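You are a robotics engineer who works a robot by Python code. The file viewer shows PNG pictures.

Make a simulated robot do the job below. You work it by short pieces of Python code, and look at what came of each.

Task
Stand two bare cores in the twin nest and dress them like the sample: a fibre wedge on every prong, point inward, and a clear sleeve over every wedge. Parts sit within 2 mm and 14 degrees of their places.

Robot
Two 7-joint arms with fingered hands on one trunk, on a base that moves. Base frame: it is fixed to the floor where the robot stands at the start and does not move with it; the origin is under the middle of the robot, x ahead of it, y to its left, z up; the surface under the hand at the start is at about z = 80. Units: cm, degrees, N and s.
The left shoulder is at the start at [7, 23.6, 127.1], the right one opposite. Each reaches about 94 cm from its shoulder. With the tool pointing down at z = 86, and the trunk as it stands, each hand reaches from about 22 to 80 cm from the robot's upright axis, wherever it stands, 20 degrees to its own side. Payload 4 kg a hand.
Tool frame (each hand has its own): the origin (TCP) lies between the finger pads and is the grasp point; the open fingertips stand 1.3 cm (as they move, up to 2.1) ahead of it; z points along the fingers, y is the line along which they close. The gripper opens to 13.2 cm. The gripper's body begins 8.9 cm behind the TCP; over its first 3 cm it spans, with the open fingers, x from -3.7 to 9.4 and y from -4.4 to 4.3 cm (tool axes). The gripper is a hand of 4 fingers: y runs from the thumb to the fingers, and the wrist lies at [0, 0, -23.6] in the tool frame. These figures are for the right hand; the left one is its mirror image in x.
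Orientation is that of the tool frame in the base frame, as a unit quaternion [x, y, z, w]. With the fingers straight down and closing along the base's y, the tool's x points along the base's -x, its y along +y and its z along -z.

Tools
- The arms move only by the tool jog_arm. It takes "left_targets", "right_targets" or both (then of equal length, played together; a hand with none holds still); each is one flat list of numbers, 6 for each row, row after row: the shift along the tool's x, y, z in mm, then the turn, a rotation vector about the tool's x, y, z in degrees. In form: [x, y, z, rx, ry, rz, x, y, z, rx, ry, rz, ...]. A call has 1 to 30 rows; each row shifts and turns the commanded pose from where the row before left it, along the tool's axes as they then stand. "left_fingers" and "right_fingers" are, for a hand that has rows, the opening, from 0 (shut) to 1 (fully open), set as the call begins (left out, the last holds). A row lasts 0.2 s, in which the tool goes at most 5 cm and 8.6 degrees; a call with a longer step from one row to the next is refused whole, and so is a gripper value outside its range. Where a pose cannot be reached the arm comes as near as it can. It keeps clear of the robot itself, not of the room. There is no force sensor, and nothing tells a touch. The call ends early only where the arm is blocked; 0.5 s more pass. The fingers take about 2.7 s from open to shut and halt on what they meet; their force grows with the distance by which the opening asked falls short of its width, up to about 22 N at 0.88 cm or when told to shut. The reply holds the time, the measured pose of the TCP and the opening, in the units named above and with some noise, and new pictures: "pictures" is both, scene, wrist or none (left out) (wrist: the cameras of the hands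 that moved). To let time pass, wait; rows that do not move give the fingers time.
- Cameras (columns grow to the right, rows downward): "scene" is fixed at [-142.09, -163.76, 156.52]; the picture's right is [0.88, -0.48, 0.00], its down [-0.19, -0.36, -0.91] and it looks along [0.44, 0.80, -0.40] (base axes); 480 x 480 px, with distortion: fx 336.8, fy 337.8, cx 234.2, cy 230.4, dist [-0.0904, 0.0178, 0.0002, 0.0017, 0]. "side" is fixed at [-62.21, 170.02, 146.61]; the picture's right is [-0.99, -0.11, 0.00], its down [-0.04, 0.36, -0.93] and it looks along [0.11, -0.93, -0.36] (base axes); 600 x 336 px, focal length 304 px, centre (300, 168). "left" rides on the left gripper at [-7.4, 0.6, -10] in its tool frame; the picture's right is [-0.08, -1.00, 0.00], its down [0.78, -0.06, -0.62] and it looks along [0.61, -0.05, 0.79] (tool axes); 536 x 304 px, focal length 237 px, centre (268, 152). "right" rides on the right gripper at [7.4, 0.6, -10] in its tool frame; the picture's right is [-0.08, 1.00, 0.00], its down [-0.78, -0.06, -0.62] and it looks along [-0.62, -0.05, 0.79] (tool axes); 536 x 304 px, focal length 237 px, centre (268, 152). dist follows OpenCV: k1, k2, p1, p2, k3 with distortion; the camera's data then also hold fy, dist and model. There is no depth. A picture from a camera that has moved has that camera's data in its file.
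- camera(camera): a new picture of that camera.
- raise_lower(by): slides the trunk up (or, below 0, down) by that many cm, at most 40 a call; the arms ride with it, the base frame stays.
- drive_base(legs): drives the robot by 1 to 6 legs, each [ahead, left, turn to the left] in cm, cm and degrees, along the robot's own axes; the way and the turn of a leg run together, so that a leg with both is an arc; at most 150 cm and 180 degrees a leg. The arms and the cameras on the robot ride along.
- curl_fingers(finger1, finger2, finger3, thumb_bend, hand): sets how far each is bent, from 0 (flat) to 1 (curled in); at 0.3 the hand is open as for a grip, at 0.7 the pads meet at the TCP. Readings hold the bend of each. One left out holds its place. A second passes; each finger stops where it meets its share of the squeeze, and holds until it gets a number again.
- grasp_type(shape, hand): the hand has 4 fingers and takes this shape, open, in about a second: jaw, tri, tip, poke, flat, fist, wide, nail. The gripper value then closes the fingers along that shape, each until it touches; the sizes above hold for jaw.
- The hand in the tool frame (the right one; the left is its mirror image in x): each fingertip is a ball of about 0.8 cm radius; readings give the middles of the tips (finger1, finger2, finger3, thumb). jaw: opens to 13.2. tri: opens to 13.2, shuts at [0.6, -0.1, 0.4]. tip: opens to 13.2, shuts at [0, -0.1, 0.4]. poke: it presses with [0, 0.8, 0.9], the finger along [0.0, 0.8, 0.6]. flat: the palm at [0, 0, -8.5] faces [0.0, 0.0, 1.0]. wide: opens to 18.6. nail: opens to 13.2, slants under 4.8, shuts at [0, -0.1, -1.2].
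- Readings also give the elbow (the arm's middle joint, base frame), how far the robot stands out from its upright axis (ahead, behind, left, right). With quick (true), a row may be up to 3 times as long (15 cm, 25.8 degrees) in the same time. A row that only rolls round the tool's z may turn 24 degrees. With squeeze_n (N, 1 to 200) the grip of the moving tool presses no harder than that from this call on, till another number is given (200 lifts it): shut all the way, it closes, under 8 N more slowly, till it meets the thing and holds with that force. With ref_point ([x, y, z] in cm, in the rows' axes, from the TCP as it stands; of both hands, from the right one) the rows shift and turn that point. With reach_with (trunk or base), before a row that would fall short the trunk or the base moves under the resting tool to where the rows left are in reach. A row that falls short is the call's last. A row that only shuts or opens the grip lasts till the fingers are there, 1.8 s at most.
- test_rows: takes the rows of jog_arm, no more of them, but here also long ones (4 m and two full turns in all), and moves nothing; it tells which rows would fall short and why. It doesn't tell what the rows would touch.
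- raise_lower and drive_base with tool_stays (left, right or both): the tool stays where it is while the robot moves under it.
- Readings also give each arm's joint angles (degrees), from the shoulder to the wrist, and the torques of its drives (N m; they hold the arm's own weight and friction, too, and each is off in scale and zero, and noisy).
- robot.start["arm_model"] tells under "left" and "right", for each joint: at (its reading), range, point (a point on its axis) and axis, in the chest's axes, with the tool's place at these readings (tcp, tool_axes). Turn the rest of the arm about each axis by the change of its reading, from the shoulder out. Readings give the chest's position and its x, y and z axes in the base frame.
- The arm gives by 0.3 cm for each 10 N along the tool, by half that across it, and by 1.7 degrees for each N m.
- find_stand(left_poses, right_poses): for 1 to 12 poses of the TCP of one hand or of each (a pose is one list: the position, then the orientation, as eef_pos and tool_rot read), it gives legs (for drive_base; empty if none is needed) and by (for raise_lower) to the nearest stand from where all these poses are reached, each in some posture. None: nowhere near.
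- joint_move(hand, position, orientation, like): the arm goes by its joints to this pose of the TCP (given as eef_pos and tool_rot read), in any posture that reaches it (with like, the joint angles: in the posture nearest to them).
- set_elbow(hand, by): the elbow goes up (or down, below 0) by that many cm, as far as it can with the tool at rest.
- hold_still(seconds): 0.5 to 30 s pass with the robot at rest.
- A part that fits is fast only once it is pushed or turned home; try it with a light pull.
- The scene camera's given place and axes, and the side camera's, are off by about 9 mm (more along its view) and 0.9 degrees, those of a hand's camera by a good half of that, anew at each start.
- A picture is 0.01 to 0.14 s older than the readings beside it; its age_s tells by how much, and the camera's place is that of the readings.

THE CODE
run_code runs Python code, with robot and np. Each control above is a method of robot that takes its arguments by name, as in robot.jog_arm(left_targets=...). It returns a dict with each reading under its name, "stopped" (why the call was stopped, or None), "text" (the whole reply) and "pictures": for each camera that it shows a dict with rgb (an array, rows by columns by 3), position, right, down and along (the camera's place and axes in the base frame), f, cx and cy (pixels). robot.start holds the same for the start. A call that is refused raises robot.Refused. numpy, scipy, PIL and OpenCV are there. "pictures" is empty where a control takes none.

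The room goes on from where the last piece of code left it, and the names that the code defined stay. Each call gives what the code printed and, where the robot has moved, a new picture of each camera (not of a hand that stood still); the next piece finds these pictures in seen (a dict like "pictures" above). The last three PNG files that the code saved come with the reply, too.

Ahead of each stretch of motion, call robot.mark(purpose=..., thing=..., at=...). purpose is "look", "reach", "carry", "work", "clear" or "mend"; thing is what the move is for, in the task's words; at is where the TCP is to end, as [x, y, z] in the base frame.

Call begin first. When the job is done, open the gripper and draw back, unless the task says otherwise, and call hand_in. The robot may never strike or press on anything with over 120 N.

Request:
begin()

```text
The code runs in /workdir/runs/start0.
clock: 0.0
left_eef_pos: [45.3, 17.47, 113.21]
left_tool_rot: [0.0, 1.0, -0.001, -0.001]
left_grip_width: 13.17
left_shape: jaw
left_bend: [0.3, 0.3, 0.3, 0.3]
left_fingertips: [[-2.33, 7.48, 0.48], [0.06, 7.41, 0.48], [2.26, 7.43, 0.57], [0.0, -7.54, 0.42]]
left_joint angles: [129.1, 37.9, -106.6, 117.1, -83.7, 30.7, -103.6]
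left_joint torques: [13.96, -2.54, 7.86, -4.73, -0.12, -0.02, -0.03]
left_elbow: [29.99, 42.69, 144.83]
right_eef_pos: [43.61, -21.32, 105.32]
right_tool_rot: [0.0, 1.0, -0.001, 0.0]
right_grip_width: 13.18
right_shape: jaw
right_bend: [0.3, 0.3, 0.3, 0.3]
right_fingertips: [[2.28, 7.43, 0.51], [0.05, 7.38, 0.51], [-2.25, 7.39, 0.56], [0.0, -7.54, 0.42]]
right_joint angles: [117.7, 46.8, -105.2, 124.7, -83.7, 18.3, 76.4]
right_joint torques: [14.16, -1.38, 6.32, -4.26, 0.02, -0.08, -0.07]
right_elbow: [30.3, -46.89, 138.45]
trunk travel left (down, up): [-75.0, 19.0]
robot x, y, heading: [0.21, -0.1, -0.0]
stands out: [55.3, 28.8, 49.9, 54.2]
chest position: [0.64, -0.0, 126.97]
chest axes: [[1.0, 0.0, -0.0033], [0.0, 1.0, 0.0002], [0.0033, -0.0002, 1.0]]
at 0 s; pictures: scene, right, left, side
```

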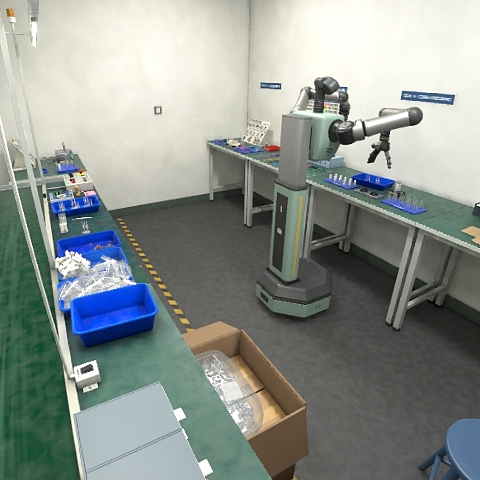

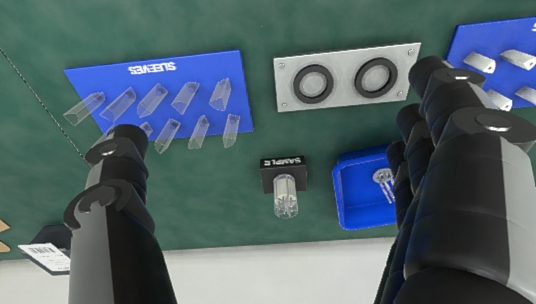

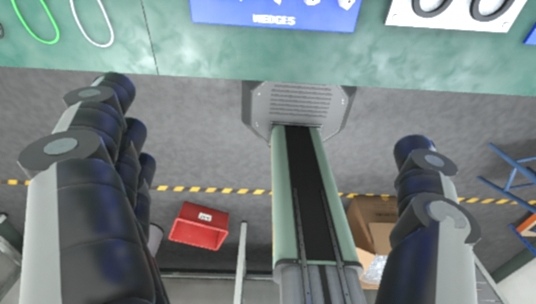

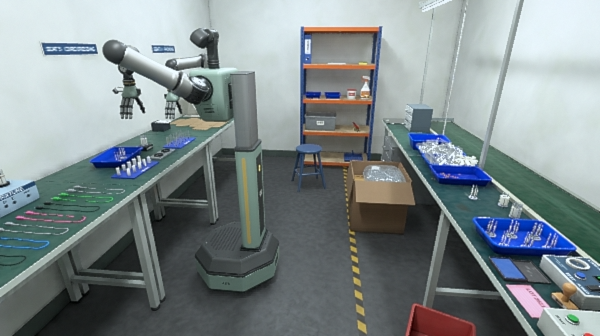

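```python
from PIL import Image
import cv2, json
S=robot.start
print(S.keys())
P=S['pictures']
for k,v in P.items():
    print(k,{a:(b if a!='rgb' else b.shape) for a,b in v.items()})
def up(img,name,box=None,s=3):
    im=Image.fromarray(img)
    if box: im=im.crop(box)
    im=im.resize((int(im.width*s),int(im.height*s)),Image.BICUBIC); im.save(name)
up(P['right']['rgb'],'a.png',s=3)
up(P['scene']['rgb'],'b.png',(300,140,460,240),8)
up(P['side']['rgb'],'c.png',(70,110,230,200),8)
print(S['arm_model'])
```

```text
dict_keys(['stopped', 'text', 'clock', 'left_eef_pos', 'left_tool_rot', 'left_grip_width', 'left_shape', 'left_bend', 'left_fingertips', 'left_joint angles', 'left_joint torques', 'left_elbow', 'right_eef_pos', 'right_tool_rot', 'right_grip_width', 'right_shape', 'right_bend', 'right_fingertips', 'right_joint angles', 'right_joint torques', 'right_elbow', 'trunk travel left (down, up)', 'robot x, y, heading', 'stands out', 'chest position', 'chest axes', 'pictures', 'arm_model'])
scene {'position': array([-142.09, -163.76,  156.52]), 'right': array([ 0.879 , -0.4767,  0.    ]), 'down': array([-0.193 , -0.3559, -0.9144]), 'along': array([ 0.4359,  0.8038, -0.4049]), 'f': 336.8, 'cx': 234.2, 'cy': 230.4, 'fy': 337.8, 'dist': array([-0.0904,  0.0178,  0.0002,  0.0017,  0.    ]), 'model': 'radial', 'age_s': 0.128, 'rgb': (480, 480, 3)}
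right {'position': array([ 36.09, -20.69, 115.15]), 'right': array([ 7.83e-02,  9.97e-01, -7.00e-04]), 'down': array([ 0.7849, -0.0612,  0.6166]), 'along': array([ 0.6146, -0.0488, -0.7873]), 'f': 237.3, 'cx': 268.0, 'cy': 152.0, 'age_s': 0.04, 'rgb': (304, 536, 3)}
left {'position': array([ 52.7 ,  17.96, 123.32]), 'right': array([ 7.590e-02, -9.971e-01, -1.000e-04]), 'down': array([-0.7835, -0.0597,  0.6186]), 'along': array([-0.6168, -0.047 , -0.7857]), 'f': 237.3, 'cx': 268.0, 'cy': 152.0, 'age_s': 0.027, 'rgb': (304, 536, 3)}
side {'position': array([-62.21, 170.02, 146.61]), 'right': array([-0.9935, -0.1138,  0.    ]), 'down': array([-0.0412,  0.36  , -0.932 ]), 'along': array([ 0.106 , -0.926 , -0.3624]), 'f': 304.3, 'cx': 300.0, 'cy': 168.0, 'age_s': 0.09, 'rgb': (336, 600, 3)}
{'left': {'at': [129.09, 37.88, -106.61, 117.09, -83.68, 30.67, -103.58], 'range': [[-66.0, 170.0], [-23.0, 147.0], [-147.0, 147.0], [2.0, 144.0], [-84.0, 84.0], [-115.0, 115.0], [-172.0, 172.0]], 'point': [[6.58, 16.25, 0.05], [6.58, 23.57, 0.05], [12.95, 29.97, 5.25], [29.8, 42.53, 17.88], [40.5, 16.47, 16.89], [44.42, 17.4, 10.16], [44.44, 17.4, 4.66]], 'axis': [[0.0, -1.0, 0.0002], [-0.6331, 0.0001, 0.774], [-0.6109, -0.6141, -0.4996], [0.4709, 0.2254, -0.8529], [-0.8337, -0.2023, -0.5138], [-0.2348, 0.972, -0.0017], [-0.0046, 0.0006, 1.0]], 'slides': [False, False, False, False, False, False, False], 'tcp': [44.53, 17.39, -13.48], 'tool_axes': [[-1.0, 0.0, -0.0046], [0.0, 1.0, -0.0006], [0.0046, -0.0006, -1.0]]}, 'right': {'at': [117.7, 46.77, -105.24, 124.68, -83.7, 18.26, 76.43], 'range': [[-66.0, 170.0], [-23.0, 147.0], [-147.0, 147.0], [2.0, 144.0], [-84.0, 84.0], [-115.0, 115.0], [-172.0, 172.0]], 'point': [[6.58, -16.2, 0.05], [6.58, -23.53, 0.05], [12.89, -31.12, 3.39], [29.95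, -46.76, 11.49], [40.33, -20.62, 9.61], [42.77, -21.2, 2.17], [42.8, -21.2, -3.33]], 'axis': [[0.0, -1.0, 0.0002], [0.4678, -0.0002, -0.8838], [0.6054, -0.7285, 0.3206], [-0.2822, 0.1802, 0.9423], [0.9213, -0.2231, 0.3185], [0.235, 0.972, 0.001], [0.0056, -0.0003, -1.0]], 'slides': [False, False, False, False, False, False, False], 'tcp': [42.9, -21.21, -21.47], 'tool_axes': [[-1.0, 0.0004, -0.0056], [0.0004, 1.0, -0.0003], [0.0056, -0.0003, -1.0]]}}
at 0 s; pictures: a.png, b.png, c.png
```

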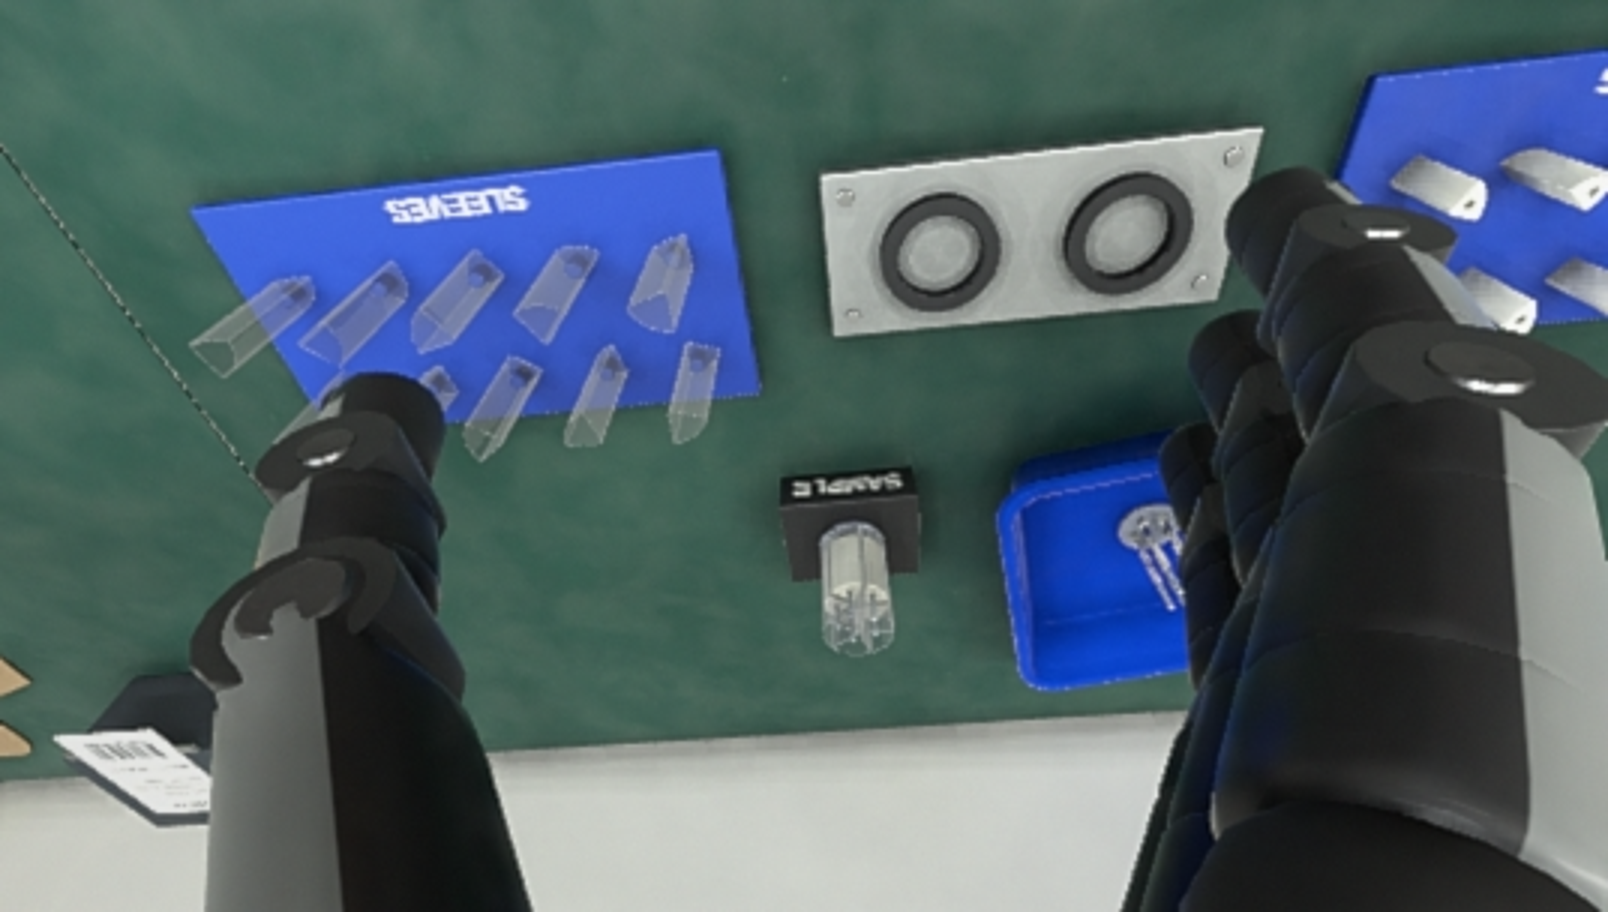

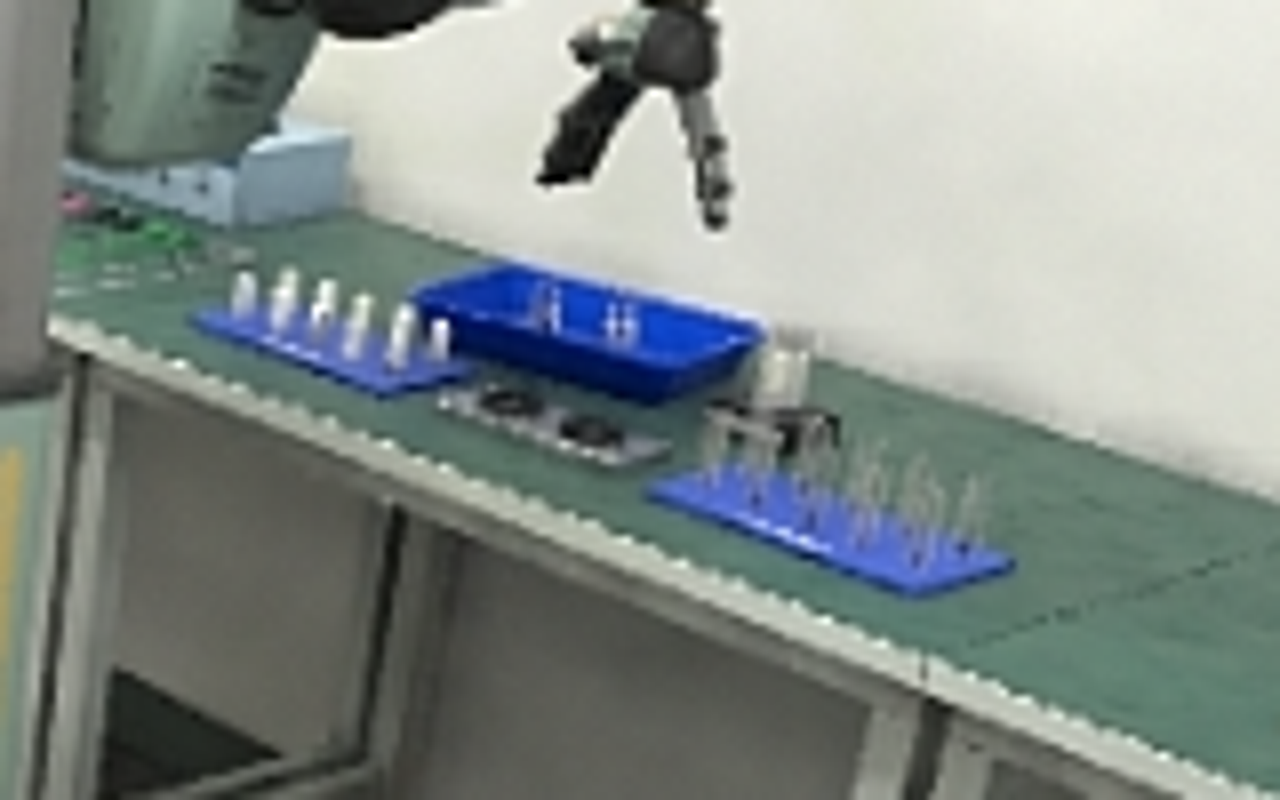

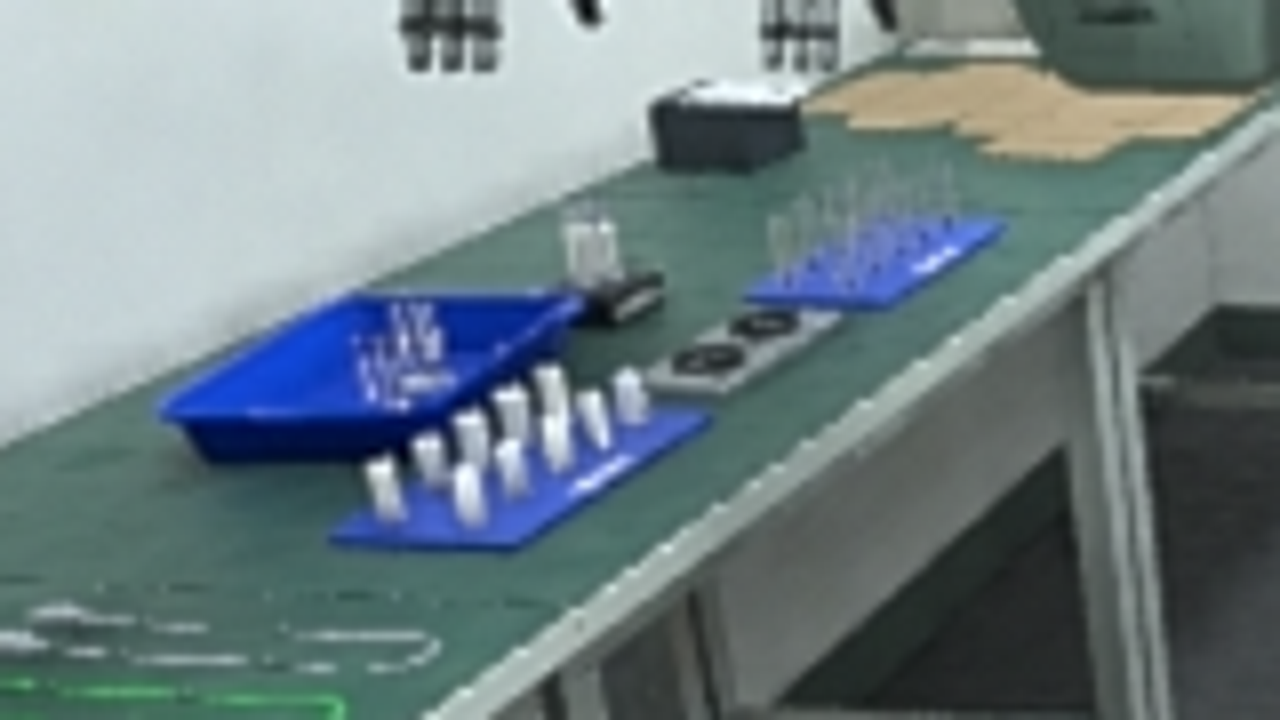

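```python
from scipy.spatial.transform import Rotation as Rot
np.set_printoptions(precision=2,suppress=True,linewidth=150)
def ray(c,u,v):
    x=(u-c['cx'])/c['f']; y=(v-c['cy'])/c.get('fy',c['f'])
    if 'dist' in c:
        K=np.array([[c['f'],0,c['cx']],[0,c['fy'],c['cy']],[0,0,1]])
        x,y=cv2.undistortPoints(np.array([[[u,v]]],float),K,np.array(c['dist']))[0,0]
    d=x*np.array(c['right'])+y*np.array(c['down'])+np.array(c['along'])
    return np.array(c['position'],float),d/np.linalg.norm(d)
def onz(c,u,v,z):
    o,d=ray(c,u,v); return o+d*(z-o[2])/d[2]
def proj(c,p):
    p=np.atleast_2d(np.array(p,float))-c['position']
    x=p@c['right']/(p@c['along']); y=p@c['down']/(p@c['along'])
    if 'dist' in c:
        k1,k2,p1,p2,k3=c['dist']; r2=x*x+y*y; k=1+k1*r2+k2*r2*r2
        x,y=x*k+2*p1*x*y+p2*(r2+2*x*x), y*k+p1*(r2+2*y*y)+2*p2*x*y
    return np.stack([c['cx']+c['f']*x,c['cy']+c.get('fy',c['f'])*y],-1)
def avgpic(cam,n=8):
    L=[robot.camera(camera=cam) for i in range(n)]
    c=dict(L[-1]['pictures'][cam]); c['rgb']=np.clip(np.mean([l['pictures'][cam]['rgb'].astype(float) for l in L],0)+.5,0,255).astype(np.uint8)
    for k in ['position','right','down','along']:
        c[k]=np.mean([l['pictures'][cam][k] for l in L],0)
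    return c,L
c,L=avgpic('right',6)
print(L[0]['text']); print(L[0].keys())
for l in L: print(l['pictures']['right']['position'],l['pictures']['right']['along'],l.get('clock'))
R0=c
for n,(u,v,z) in dict(nestR=(940/3,252/3,81.5),nestL=(1128/3,233/3,81.5),sample=(853/3,545/3,83),core=(1147/3,527/3,81),sl1=(680/3,255/3,81),sl5=(297/3,290/3,81),sl6=(700/3,358/3,81),w=(1415/3,175/3,81)).items():
    print(n,onz(c,u,v,z))
up(c['rgb'],'a.png',(240,130,420,240),9)
up(c['rgb'],'b.png',(50,40,270,170),7)
up(c['rgb'],'c.png',(400,0,536,130),9)
```

```text
taken
dict_keys(['stopped', 'text', 'taken', 'pictures'])
[ 36.09 -20.69 115.15] [ 0.61 -0.05 -0.79] None
[ 36.09 -20.69 115.15] [ 0.61 -0.05 -0.79] None
[ 36.09 -20.69 115.15] [ 0.61 -0.05 -0.79] None
[ 36.09 -20.69 115.15] [ 0.61 -0.05 -0.79] None
[ 36.09 -20.69 115.15] [ 0.61 -0.05 -0.79] None
[ 36.09 -20.69 115.15] [ 0.61 -0.05 -0.79] None
nestR [ 50.21 -15.13  81.5 ]
nestL [49.96 -6.14 81.5 ]
sample [ 68.6  -20.14  83.  ]
core [70.45 -0.68 81.  ]
sl1 [ 49.57 -27.98  81.  ]
sl5 [ 49.88 -48.01  81.  ]
sl6 [ 55.48 -27.97  81.  ]
w [48.41  6.83 81.  ]
at 0 s; pictures: a.png, b.png, c.png
```

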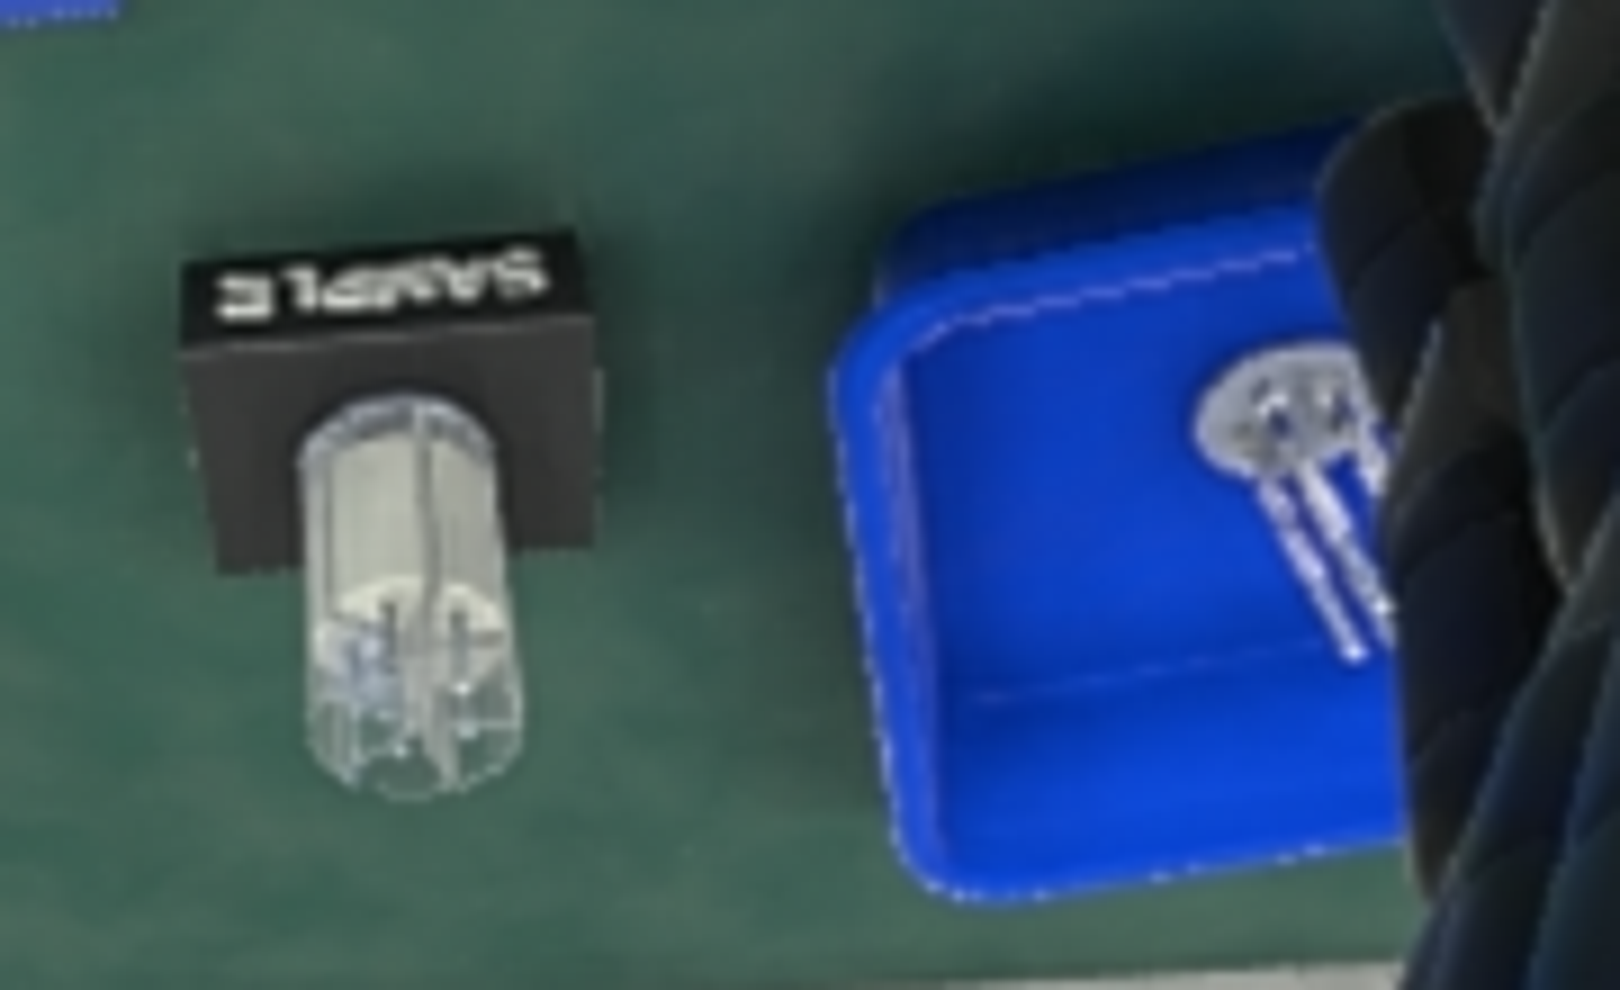

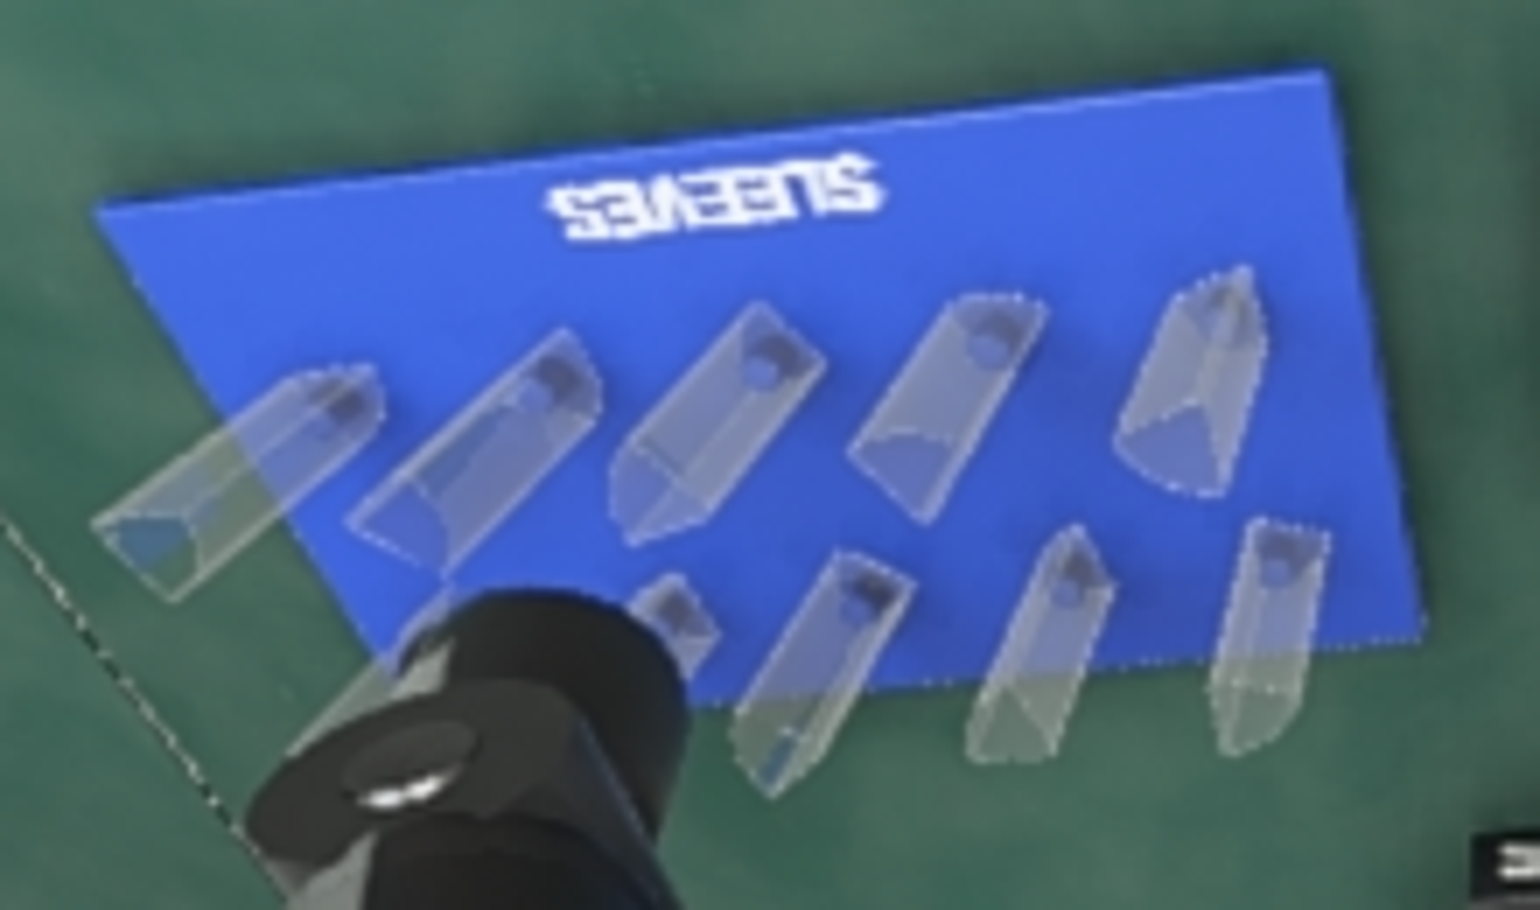

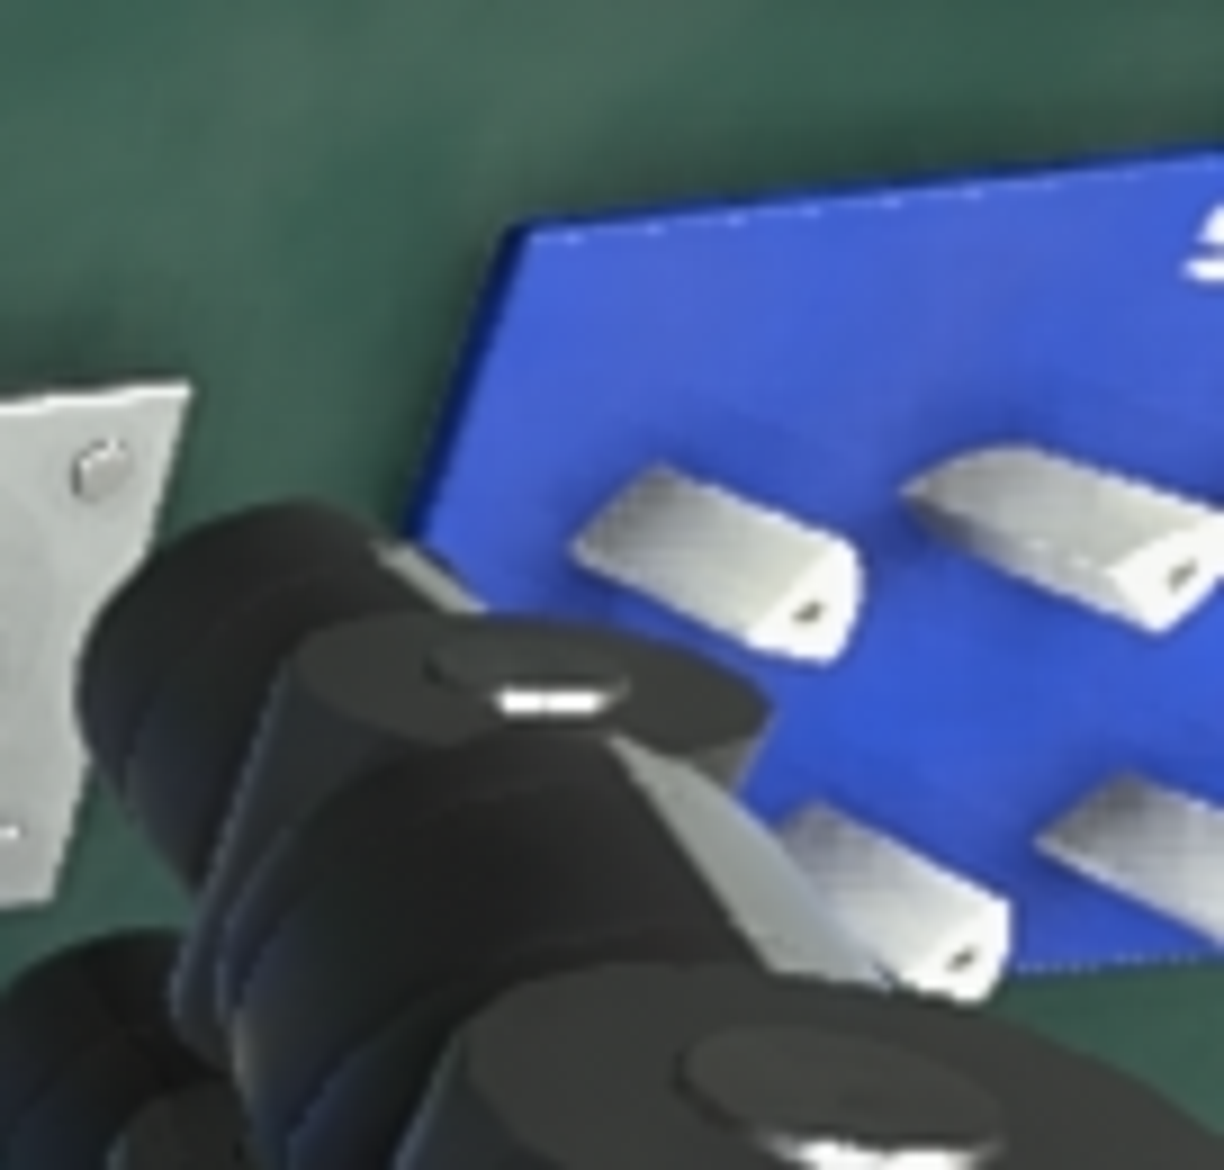

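```python
Sc,_=avgpic('scene',10); Sd,_=avgpic('side',10); L0,_=avgpic('left',4)
up(Sc['rgb'],'a.png',(345,165,410,200),22)
up(Sd['rgb'],'b.png',(85,130,165,175),18)
def tri(obs):
    A=np.zeros((3,3));b=np.zeros(3)
    for c,u,v in obs:
        o,d=ray(c,u,v);M=np.eye(3)-np.outer(d,d);A+=M;b+=M@o
    return np.linalg.solve(A,b)
print(tri([(Sc,368.1,178.5),(Sd,117.5,156.9)]),tri([(Sc,377.75,180.6),(Sd,122.5,151.9)]))
print(tri([(Sc,300+513/8,140+402/8),(Sd,70+707/8,110+358/8)]),tri([(Sc,300+592/8,140+432/8),(Sd,70+765/8,110+322/8)]))
up(L0['rgb'],'c.png',(170,0,536,100),4)
```

```text
[68.86  8.36 87.3 ] [70.84  0.57 87.6 ]
[50.42 -4.83 84.49] [ 50.41 -13.94  84.44]
at 0 s; pictures: a.png, b.png, c.png
```

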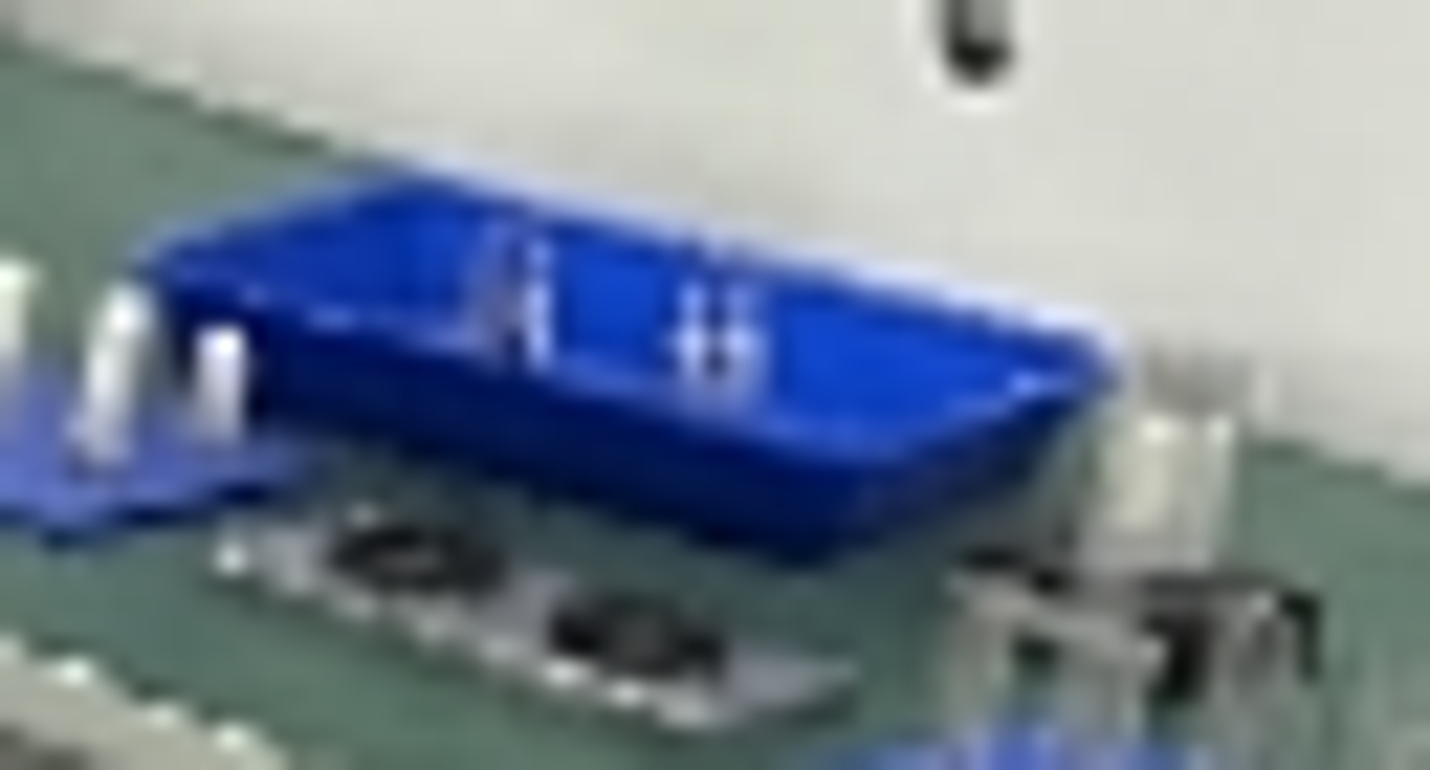

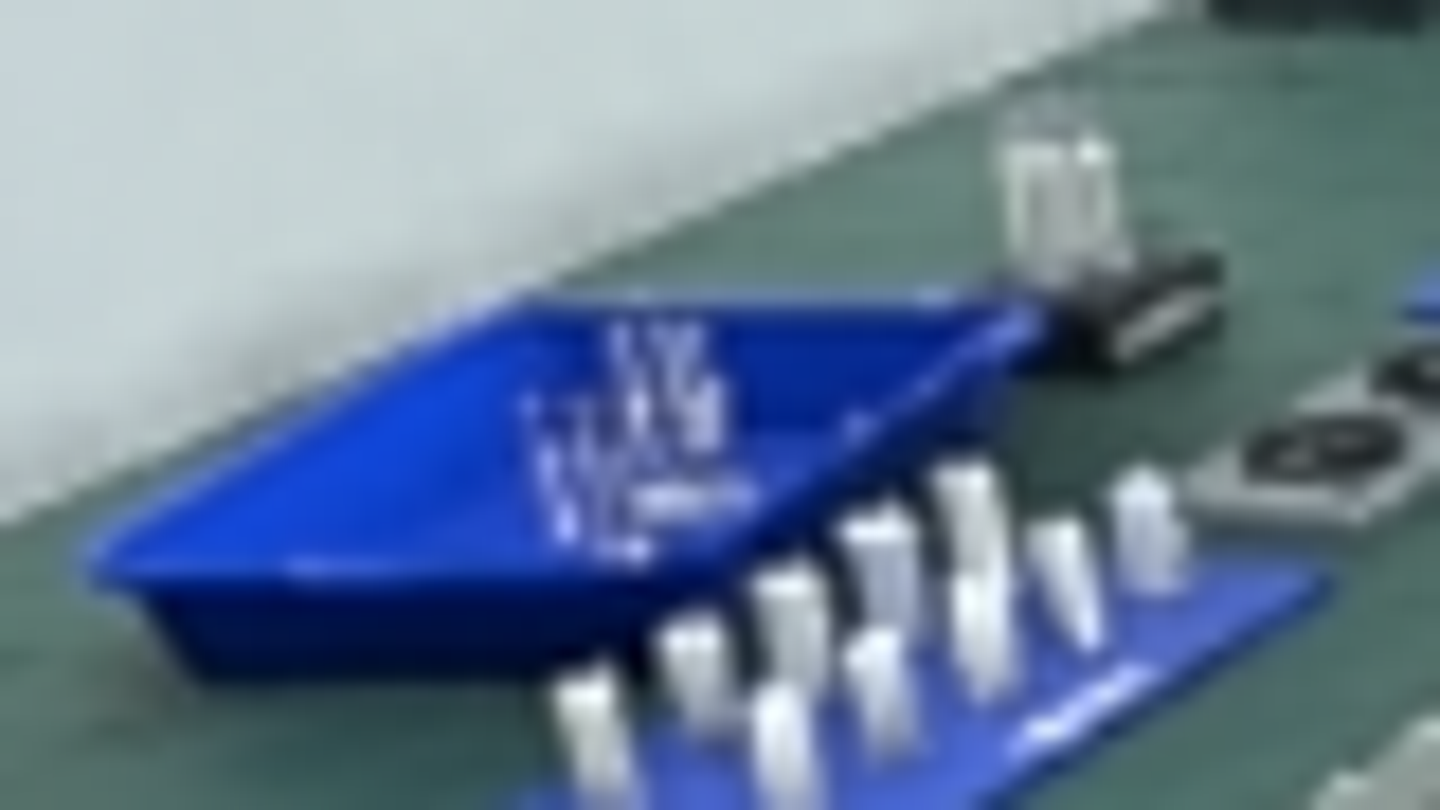

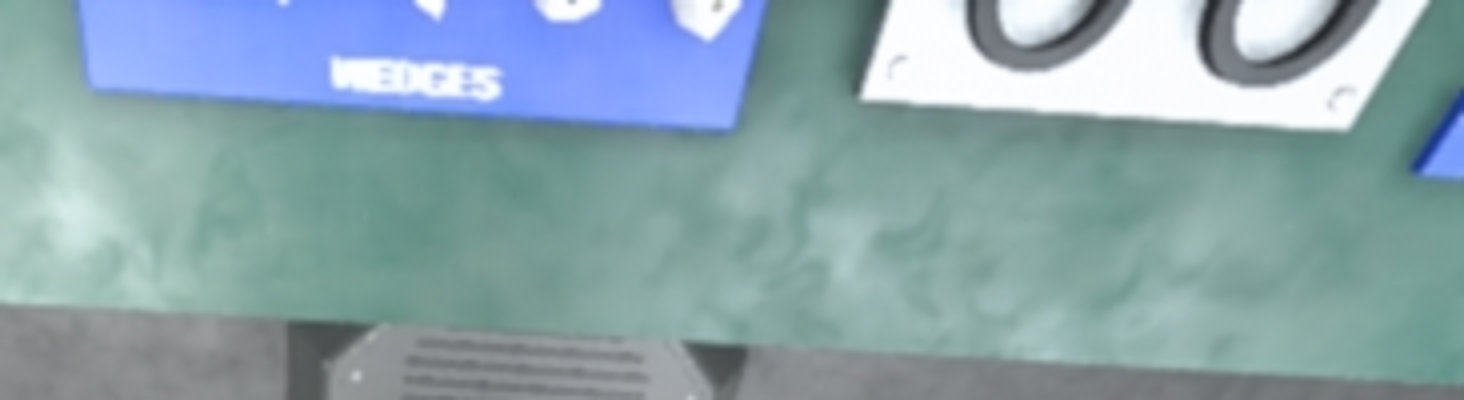

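```python
from scipy.spatial.transform import Slerp
R00=Rot.from_quat([0,1,0,0])
def RY(psi): return Rot.from_euler('z',psi,degrees=True)*R00
def yaw_of(R):
    m=(R*R00.inv()).as_matrix(); return np.degrees(np.arctan2(m[1,0],m[0,0]))
CMD={h:[np.array(S[h+'_eef_pos'],float),0.0] for h in ['left','right']}   # commanded pos, yaw (tool down)
CMDR={h:RY(0) for h in CMD}
LAST=S
def rows_from(p,R,poses):
    out=[]
    for q,Q in poses:
        d=R.inv().apply(q-p)*10; r=(R.inv()*Q).as_rotvec(degrees=True)
        out+=[float(x) for x in list(d)+list(r)]; p,R=q,Q
    return out
def test(hand,wps):
    p,psi=CMD[hand]; poses=[]
    for q,y in wps:
        n=max(1,int(np.ceil(abs(y-psi)/90)))
        for i in range(1,n+1): poses.append((p+(np.array(q,float)-p)*i/n,RY(psi+(y-psi)*i/n)))
        p,psi=np.array(q,float),y
    r=robot.test_rows(**{hand+'_targets':rows_from(CMD[hand][0],CMDR[hand],poses)})
    return r['text']
print(test('right',[([70.5,-0.7,98],0),([70.5,-0.7,85],0),([70.5,-0.7,98],0),([50.2,-15.1,98],0),([50.2,-15.1,86],0)]))
print(test('left',[([68.5,7.2,98],0),([68.5,7.2,85],0),([68.5,7.2,98],0),([50.2,-6.1,98],0),([50.2,-6.1,86],0),([50.2,-15.1,86],0)]))
print(test('left',[([50.2,-15.1,90],90),([50.2,-15.1,90],180),([50.2,-15.1,90],230),([50.2,-15.1,90],270)]))
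print(test('left',[([50.2,-15.1,90],-40),([50.2,-15.1,90],-90),([50.2,-15.1,90],-120)]))
print(S['left_eef_pos'],S['left_tool_rot'],S['left_joint angles'])
```

```text
right hand would fall short: row 1, 2, 3 (row 1: joint 3 at its end (1 is at the shoulder); short by 1.4 cm and 0.0 degrees; another posture of the arm reaches the last pose; with reach_with the robot looks for a place from which the rows are in reach)
right fingertips at the last pose, as now bent (base frame): [[47.8, -7.6, 85.5], [50.1, -7.6, 85.5], [52.4, -7.6, 85.5], [50.1, -22.5, 85.6]]
left hand would fall short: row 6 (row 6: the arm would meet the other arm; short by 4.0 cm and 0.0 degrees; no clear posture reaches the last pose from here; it does with the base -7.1 cm ahead and -7.1 to the left; it does with the tool turned by [-15.0, 0.0, 0.0] degrees about the base axes; with reach_with the robot looks for a place from which the rows are in reach)
left fingertips at the last pose, as now bent (base frame): [[52.3, -7.8, 85.6], [50.0, -7.8, 85.6], [47.7, -7.8, 85.6], [50.0, -22.8, 85.7]]
left hand would fall short: row 1, 2, 3, 4 (row 1: the arm would meet the other arm; short by 3.3 cm and 7.0 degrees; no clear posture reaches the last pose from here; it does with the base -7.1 cm ahead and -7.1 to the left; it does with the tool turned by [-15.0, 0.0, 0.0] degrees about the base axes; with reach_with the robot looks for a place from which the rows are in reach)
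left fingertips at the last pose, as now bent (base frame): [[57.4, -17.5, 89.6], [57.4, -15.2, 89.6], [57.4, -12.9, 89.6], [42.4, -15.2, 89.7]]
left hand would fall short: row 1, 2, 3 (row 1: the arm would meet the other arm; short by 3.1 cm and 3.0 degrees; no clear posture reaches the last pose from here; it does with the base -7.1 cm ahead and -7.1 to the left; it does with the tool turned by [-14.0, -4.0, 0.0] degrees about the base axes; with reach_with the robot looks for a place from which the rows are in reach)
left fingertips at the last pose, as now bent (base frame): [[55.3, -20.9, 89.6], [56.4, -18.9, 89.6], [57.6, -16.9, 89.6], [43.4, -11.4, 89.7]]
[45.3, 17.47, 113.21] [0.0, 1.0, -0.001, -0.001] [129.1, 37.9, -106.6, 117.1, -83.7, 30.7, -103.6]
at 0 s; pictures: scene, side
```

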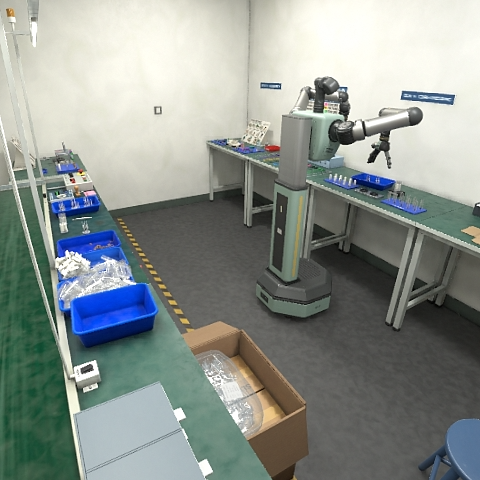

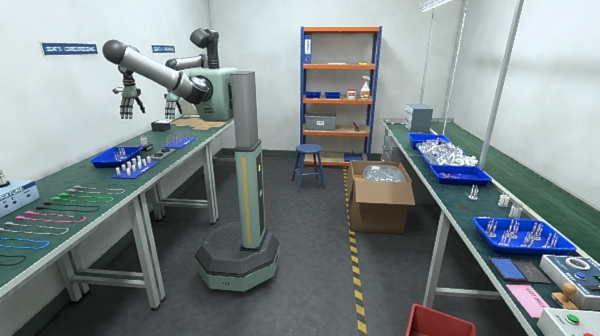

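```python
print(test('left',[([70.5,-0.7,98],0),([70.5,-0.7,85],0),([70.5,-0.7,98],0)]))
print(test('left',[([70.5,-0.7,94],45),([70.5,-0.7,85],45),([70.5,-0.7,94],90)]))
print(test('right',[([70.5,-0.7,92],0),([70.5,-0.7,85],0),([70.5,-0.7,92],0)]))
print(test('right',[([65,-5,96],0),([68,-3,96],0),([69,-2,96],0)]))
print(robot.find_stand(right_poses=[[70.5,-0.7,98,0,1,0,0],[70.5,-0.7,85,0,1,0,0],[50,-6,86,0,1,0,0],[55,-48,86,0,1,0,0]])['text'])
print(robot.find_stand(left_poses=[[70.5,-0.7,98,0,1,0,0],[70.5,-0.7,85,0,1,0,0],[50,-15,86,0,1,0,0],[55,27,86,0,1,0,0]])['text'])
```

```text
left hand would fall short: row 1, 2, 3 (row 1: joint 3 at its end (1 is at the shoulder); short by 2.1 cm and 0.0 degrees; another posture of the arm reaches the last pose; with reach_with the robot looks for a place from which the rows are in reach)
left fingertips at the last pose, as now bent (base frame): [[72.6, 6.6, 97.6], [70.3, 6.6, 97.6], [68.0, 6.6, 97.6], [70.3, -8.4, 97.7]]
left hand would fall short: row 1, 2, 3 (row 1: joint 3 at its end (1 is at the shoulder); short by 2.2 cm and 3.0 degrees; another posture of the arm reaches the last pose; with reach_with the robot looks for a place from which the rows are in reach)
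left fingertips at the last pose, as now bent (base frame): [[62.9, 1.5, 93.6], [62.9, -0.8, 93.6], [62.9, -3.1, 93.6], [77.9, -0.8, 93.7]]
right hand would fall short: row 1, 2, 3 (row 1: joint 3 at its end (1 is at the shoulder); short by 1.8 cm and 0.0 degrees; another posture of the arm reaches the last pose; with reach_with the robot looks for a place from which the rows are in reach)
right fingertips at the last pose, as now bent (base frame): [[68.1, 6.8, 91.5], [70.4, 6.8, 91.5], [72.7, 6.8, 91.5], [70.4, -8.1, 91.6]]
every row is in reach
right fingertips at the last pose, as now bent (base frame): [[66.6, 5.5, 95.5], [68.9, 5.5, 95.5], [71.2, 5.5, 95.5], [68.9, -9.4, 95.6]]
legs: [[15.0, 0.0, 0.0]]
by: 0.0
legs: [[15.0, -7.5, 0.0]]
by: 0.0
at 0 s; pictures: scene, side
```

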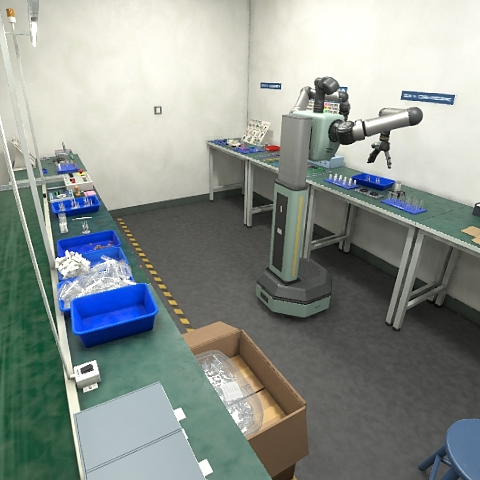

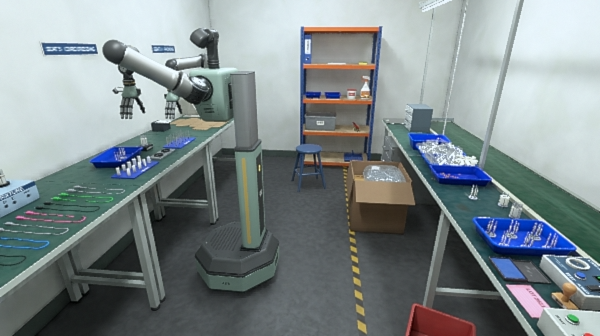

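```python
def test2(wl,wr):
    kw={}
    for hand,wps in (('left',wl),('right',wr)):
        kw[hand+'_targets']=rows_from(CMD[hand][0],CMDR[hand],[(np.array(q,float),RY(y)) for q,y in wps])
    return '\n'.join(l for l in robot.test_rows(**kw)['text'].split('\n') if 'fingertips' not in l)
for dx in (5,7):
    print(dx)
    print(test2([([50-dx,22,105],0)]*3,[([70.5-dx,-0.7,99],0),([70.5-dx,-0.7,85],0),([50-dx,-15,86],0)]))
    print(test2([([50-dx,22,105],0)]*5,[([50-dx,-6,95],0),([50-dx,-6,86],0),([50-dx,-6,86],90),([50-dx,-6,86],180),([50-dx,-6,86],230)]))
    print(test2([([50-dx,-10,95],0),([50-dx,-15,95],0),([50-dx,-15,86],0),([50-dx,-15,86],90),([50-dx,-15,86],180),([50-dx,-15,86],230)],[([50-dx,-42,100],0)]*6))
    print(test2([([50-dx,-10,95],0),([50-dx,-15,95],0),([50-dx,-15,86],0),([50-dx,-15,86],-50),([50-dx,-15,86],-100)],[([50-dx,-42,100],0)]*5))
```

```text
5
every row is in reach
every row is in reach
every row is in reach
every row is in reach
7
every row is in reach
every row is in reach
every row is in reach
every row is in reach
at 0 s; pictures: scene, side
```

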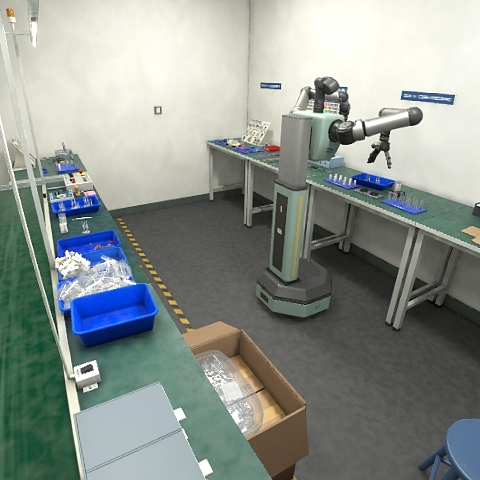

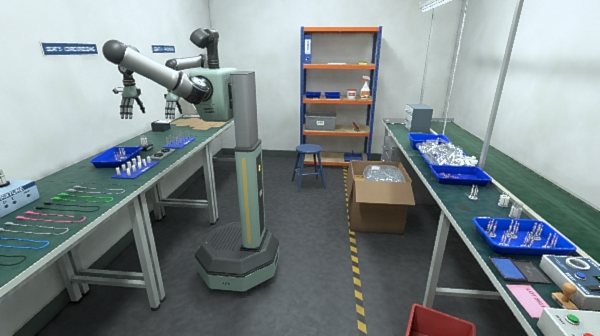

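```python
robot.mark(purpose='reach',thing='bare core',at=[49.6,-21.3,105.3])
r=robot.drive_base(legs=[[6,0,0]])
print(r['text'])
LAST=r
R1,_=avgpic('right',6); L1,_=avgpic('left',6)
up(R1['rgb'],'a.png',s=3); up(L1['rgb'],'b.png',s=3)
```

```text
clock: 1.6
left_eef_pos: [51.48, 17.42, 113.16]
left_tool_rot: [0.0, 1.0, -0.001, -0.002]
left_grip_width: 13.17
left_shape: jaw
left_bend: [0.3, 0.3, 0.3, 0.3]
left_fingertips: [[-2.33, 7.48, 0.48], [0.06, 7.41, 0.48], [2.26, 7.43, 0.57], [0.0, -7.54, 0.42]]
left_joint angles: [129.1, 37.9, -106.6, 117.1, -83.8, 30.8, -103.6]
left_joint torques: [14.26, -2.22, 8.05, -4.34, -0.12, 0.07, 0.0]
left_elbow: [36.53, 42.46, 144.65]
right_eef_pos: [49.86, -21.19, 105.19]
right_tool_rot: [0.0, 1.0, -0.001, -0.001]
right_grip_width: 13.18
right_shape: jaw
right_bend: [0.3, 0.3, 0.3, 0.3]
right_fingertips: [[2.28, 7.43, 0.51], [0.05, 7.38, 0.51], [-2.25, 7.39, 0.56], [0.0, -7.54, 0.42]]
right_joint angles: [117.7, 46.8, -105.2, 124.8, -83.7, 18.4, 76.5]
right_joint torques: [14.44, -1.13, 6.47, -4.12, -0.06, 0.0, -0.03]
right_elbow: [36.87, -46.88, 138.21]
trunk travel left (down, up): [-75.0, 19.0]
robot x, y, heading: [6.15, -0.07, 0.0]
stands out: [55.4, 28.8, 49.9, 54.2]
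chest position: [6.69, -0.13, 127.03]
chest axes: [[1.0, 0.0, -0.0045], [0.0, 1.0, 0.0002], [0.0045, -0.0002, 1.0]]
at 2 s; pictures: scene, right, left, side, a.png, b.png
```

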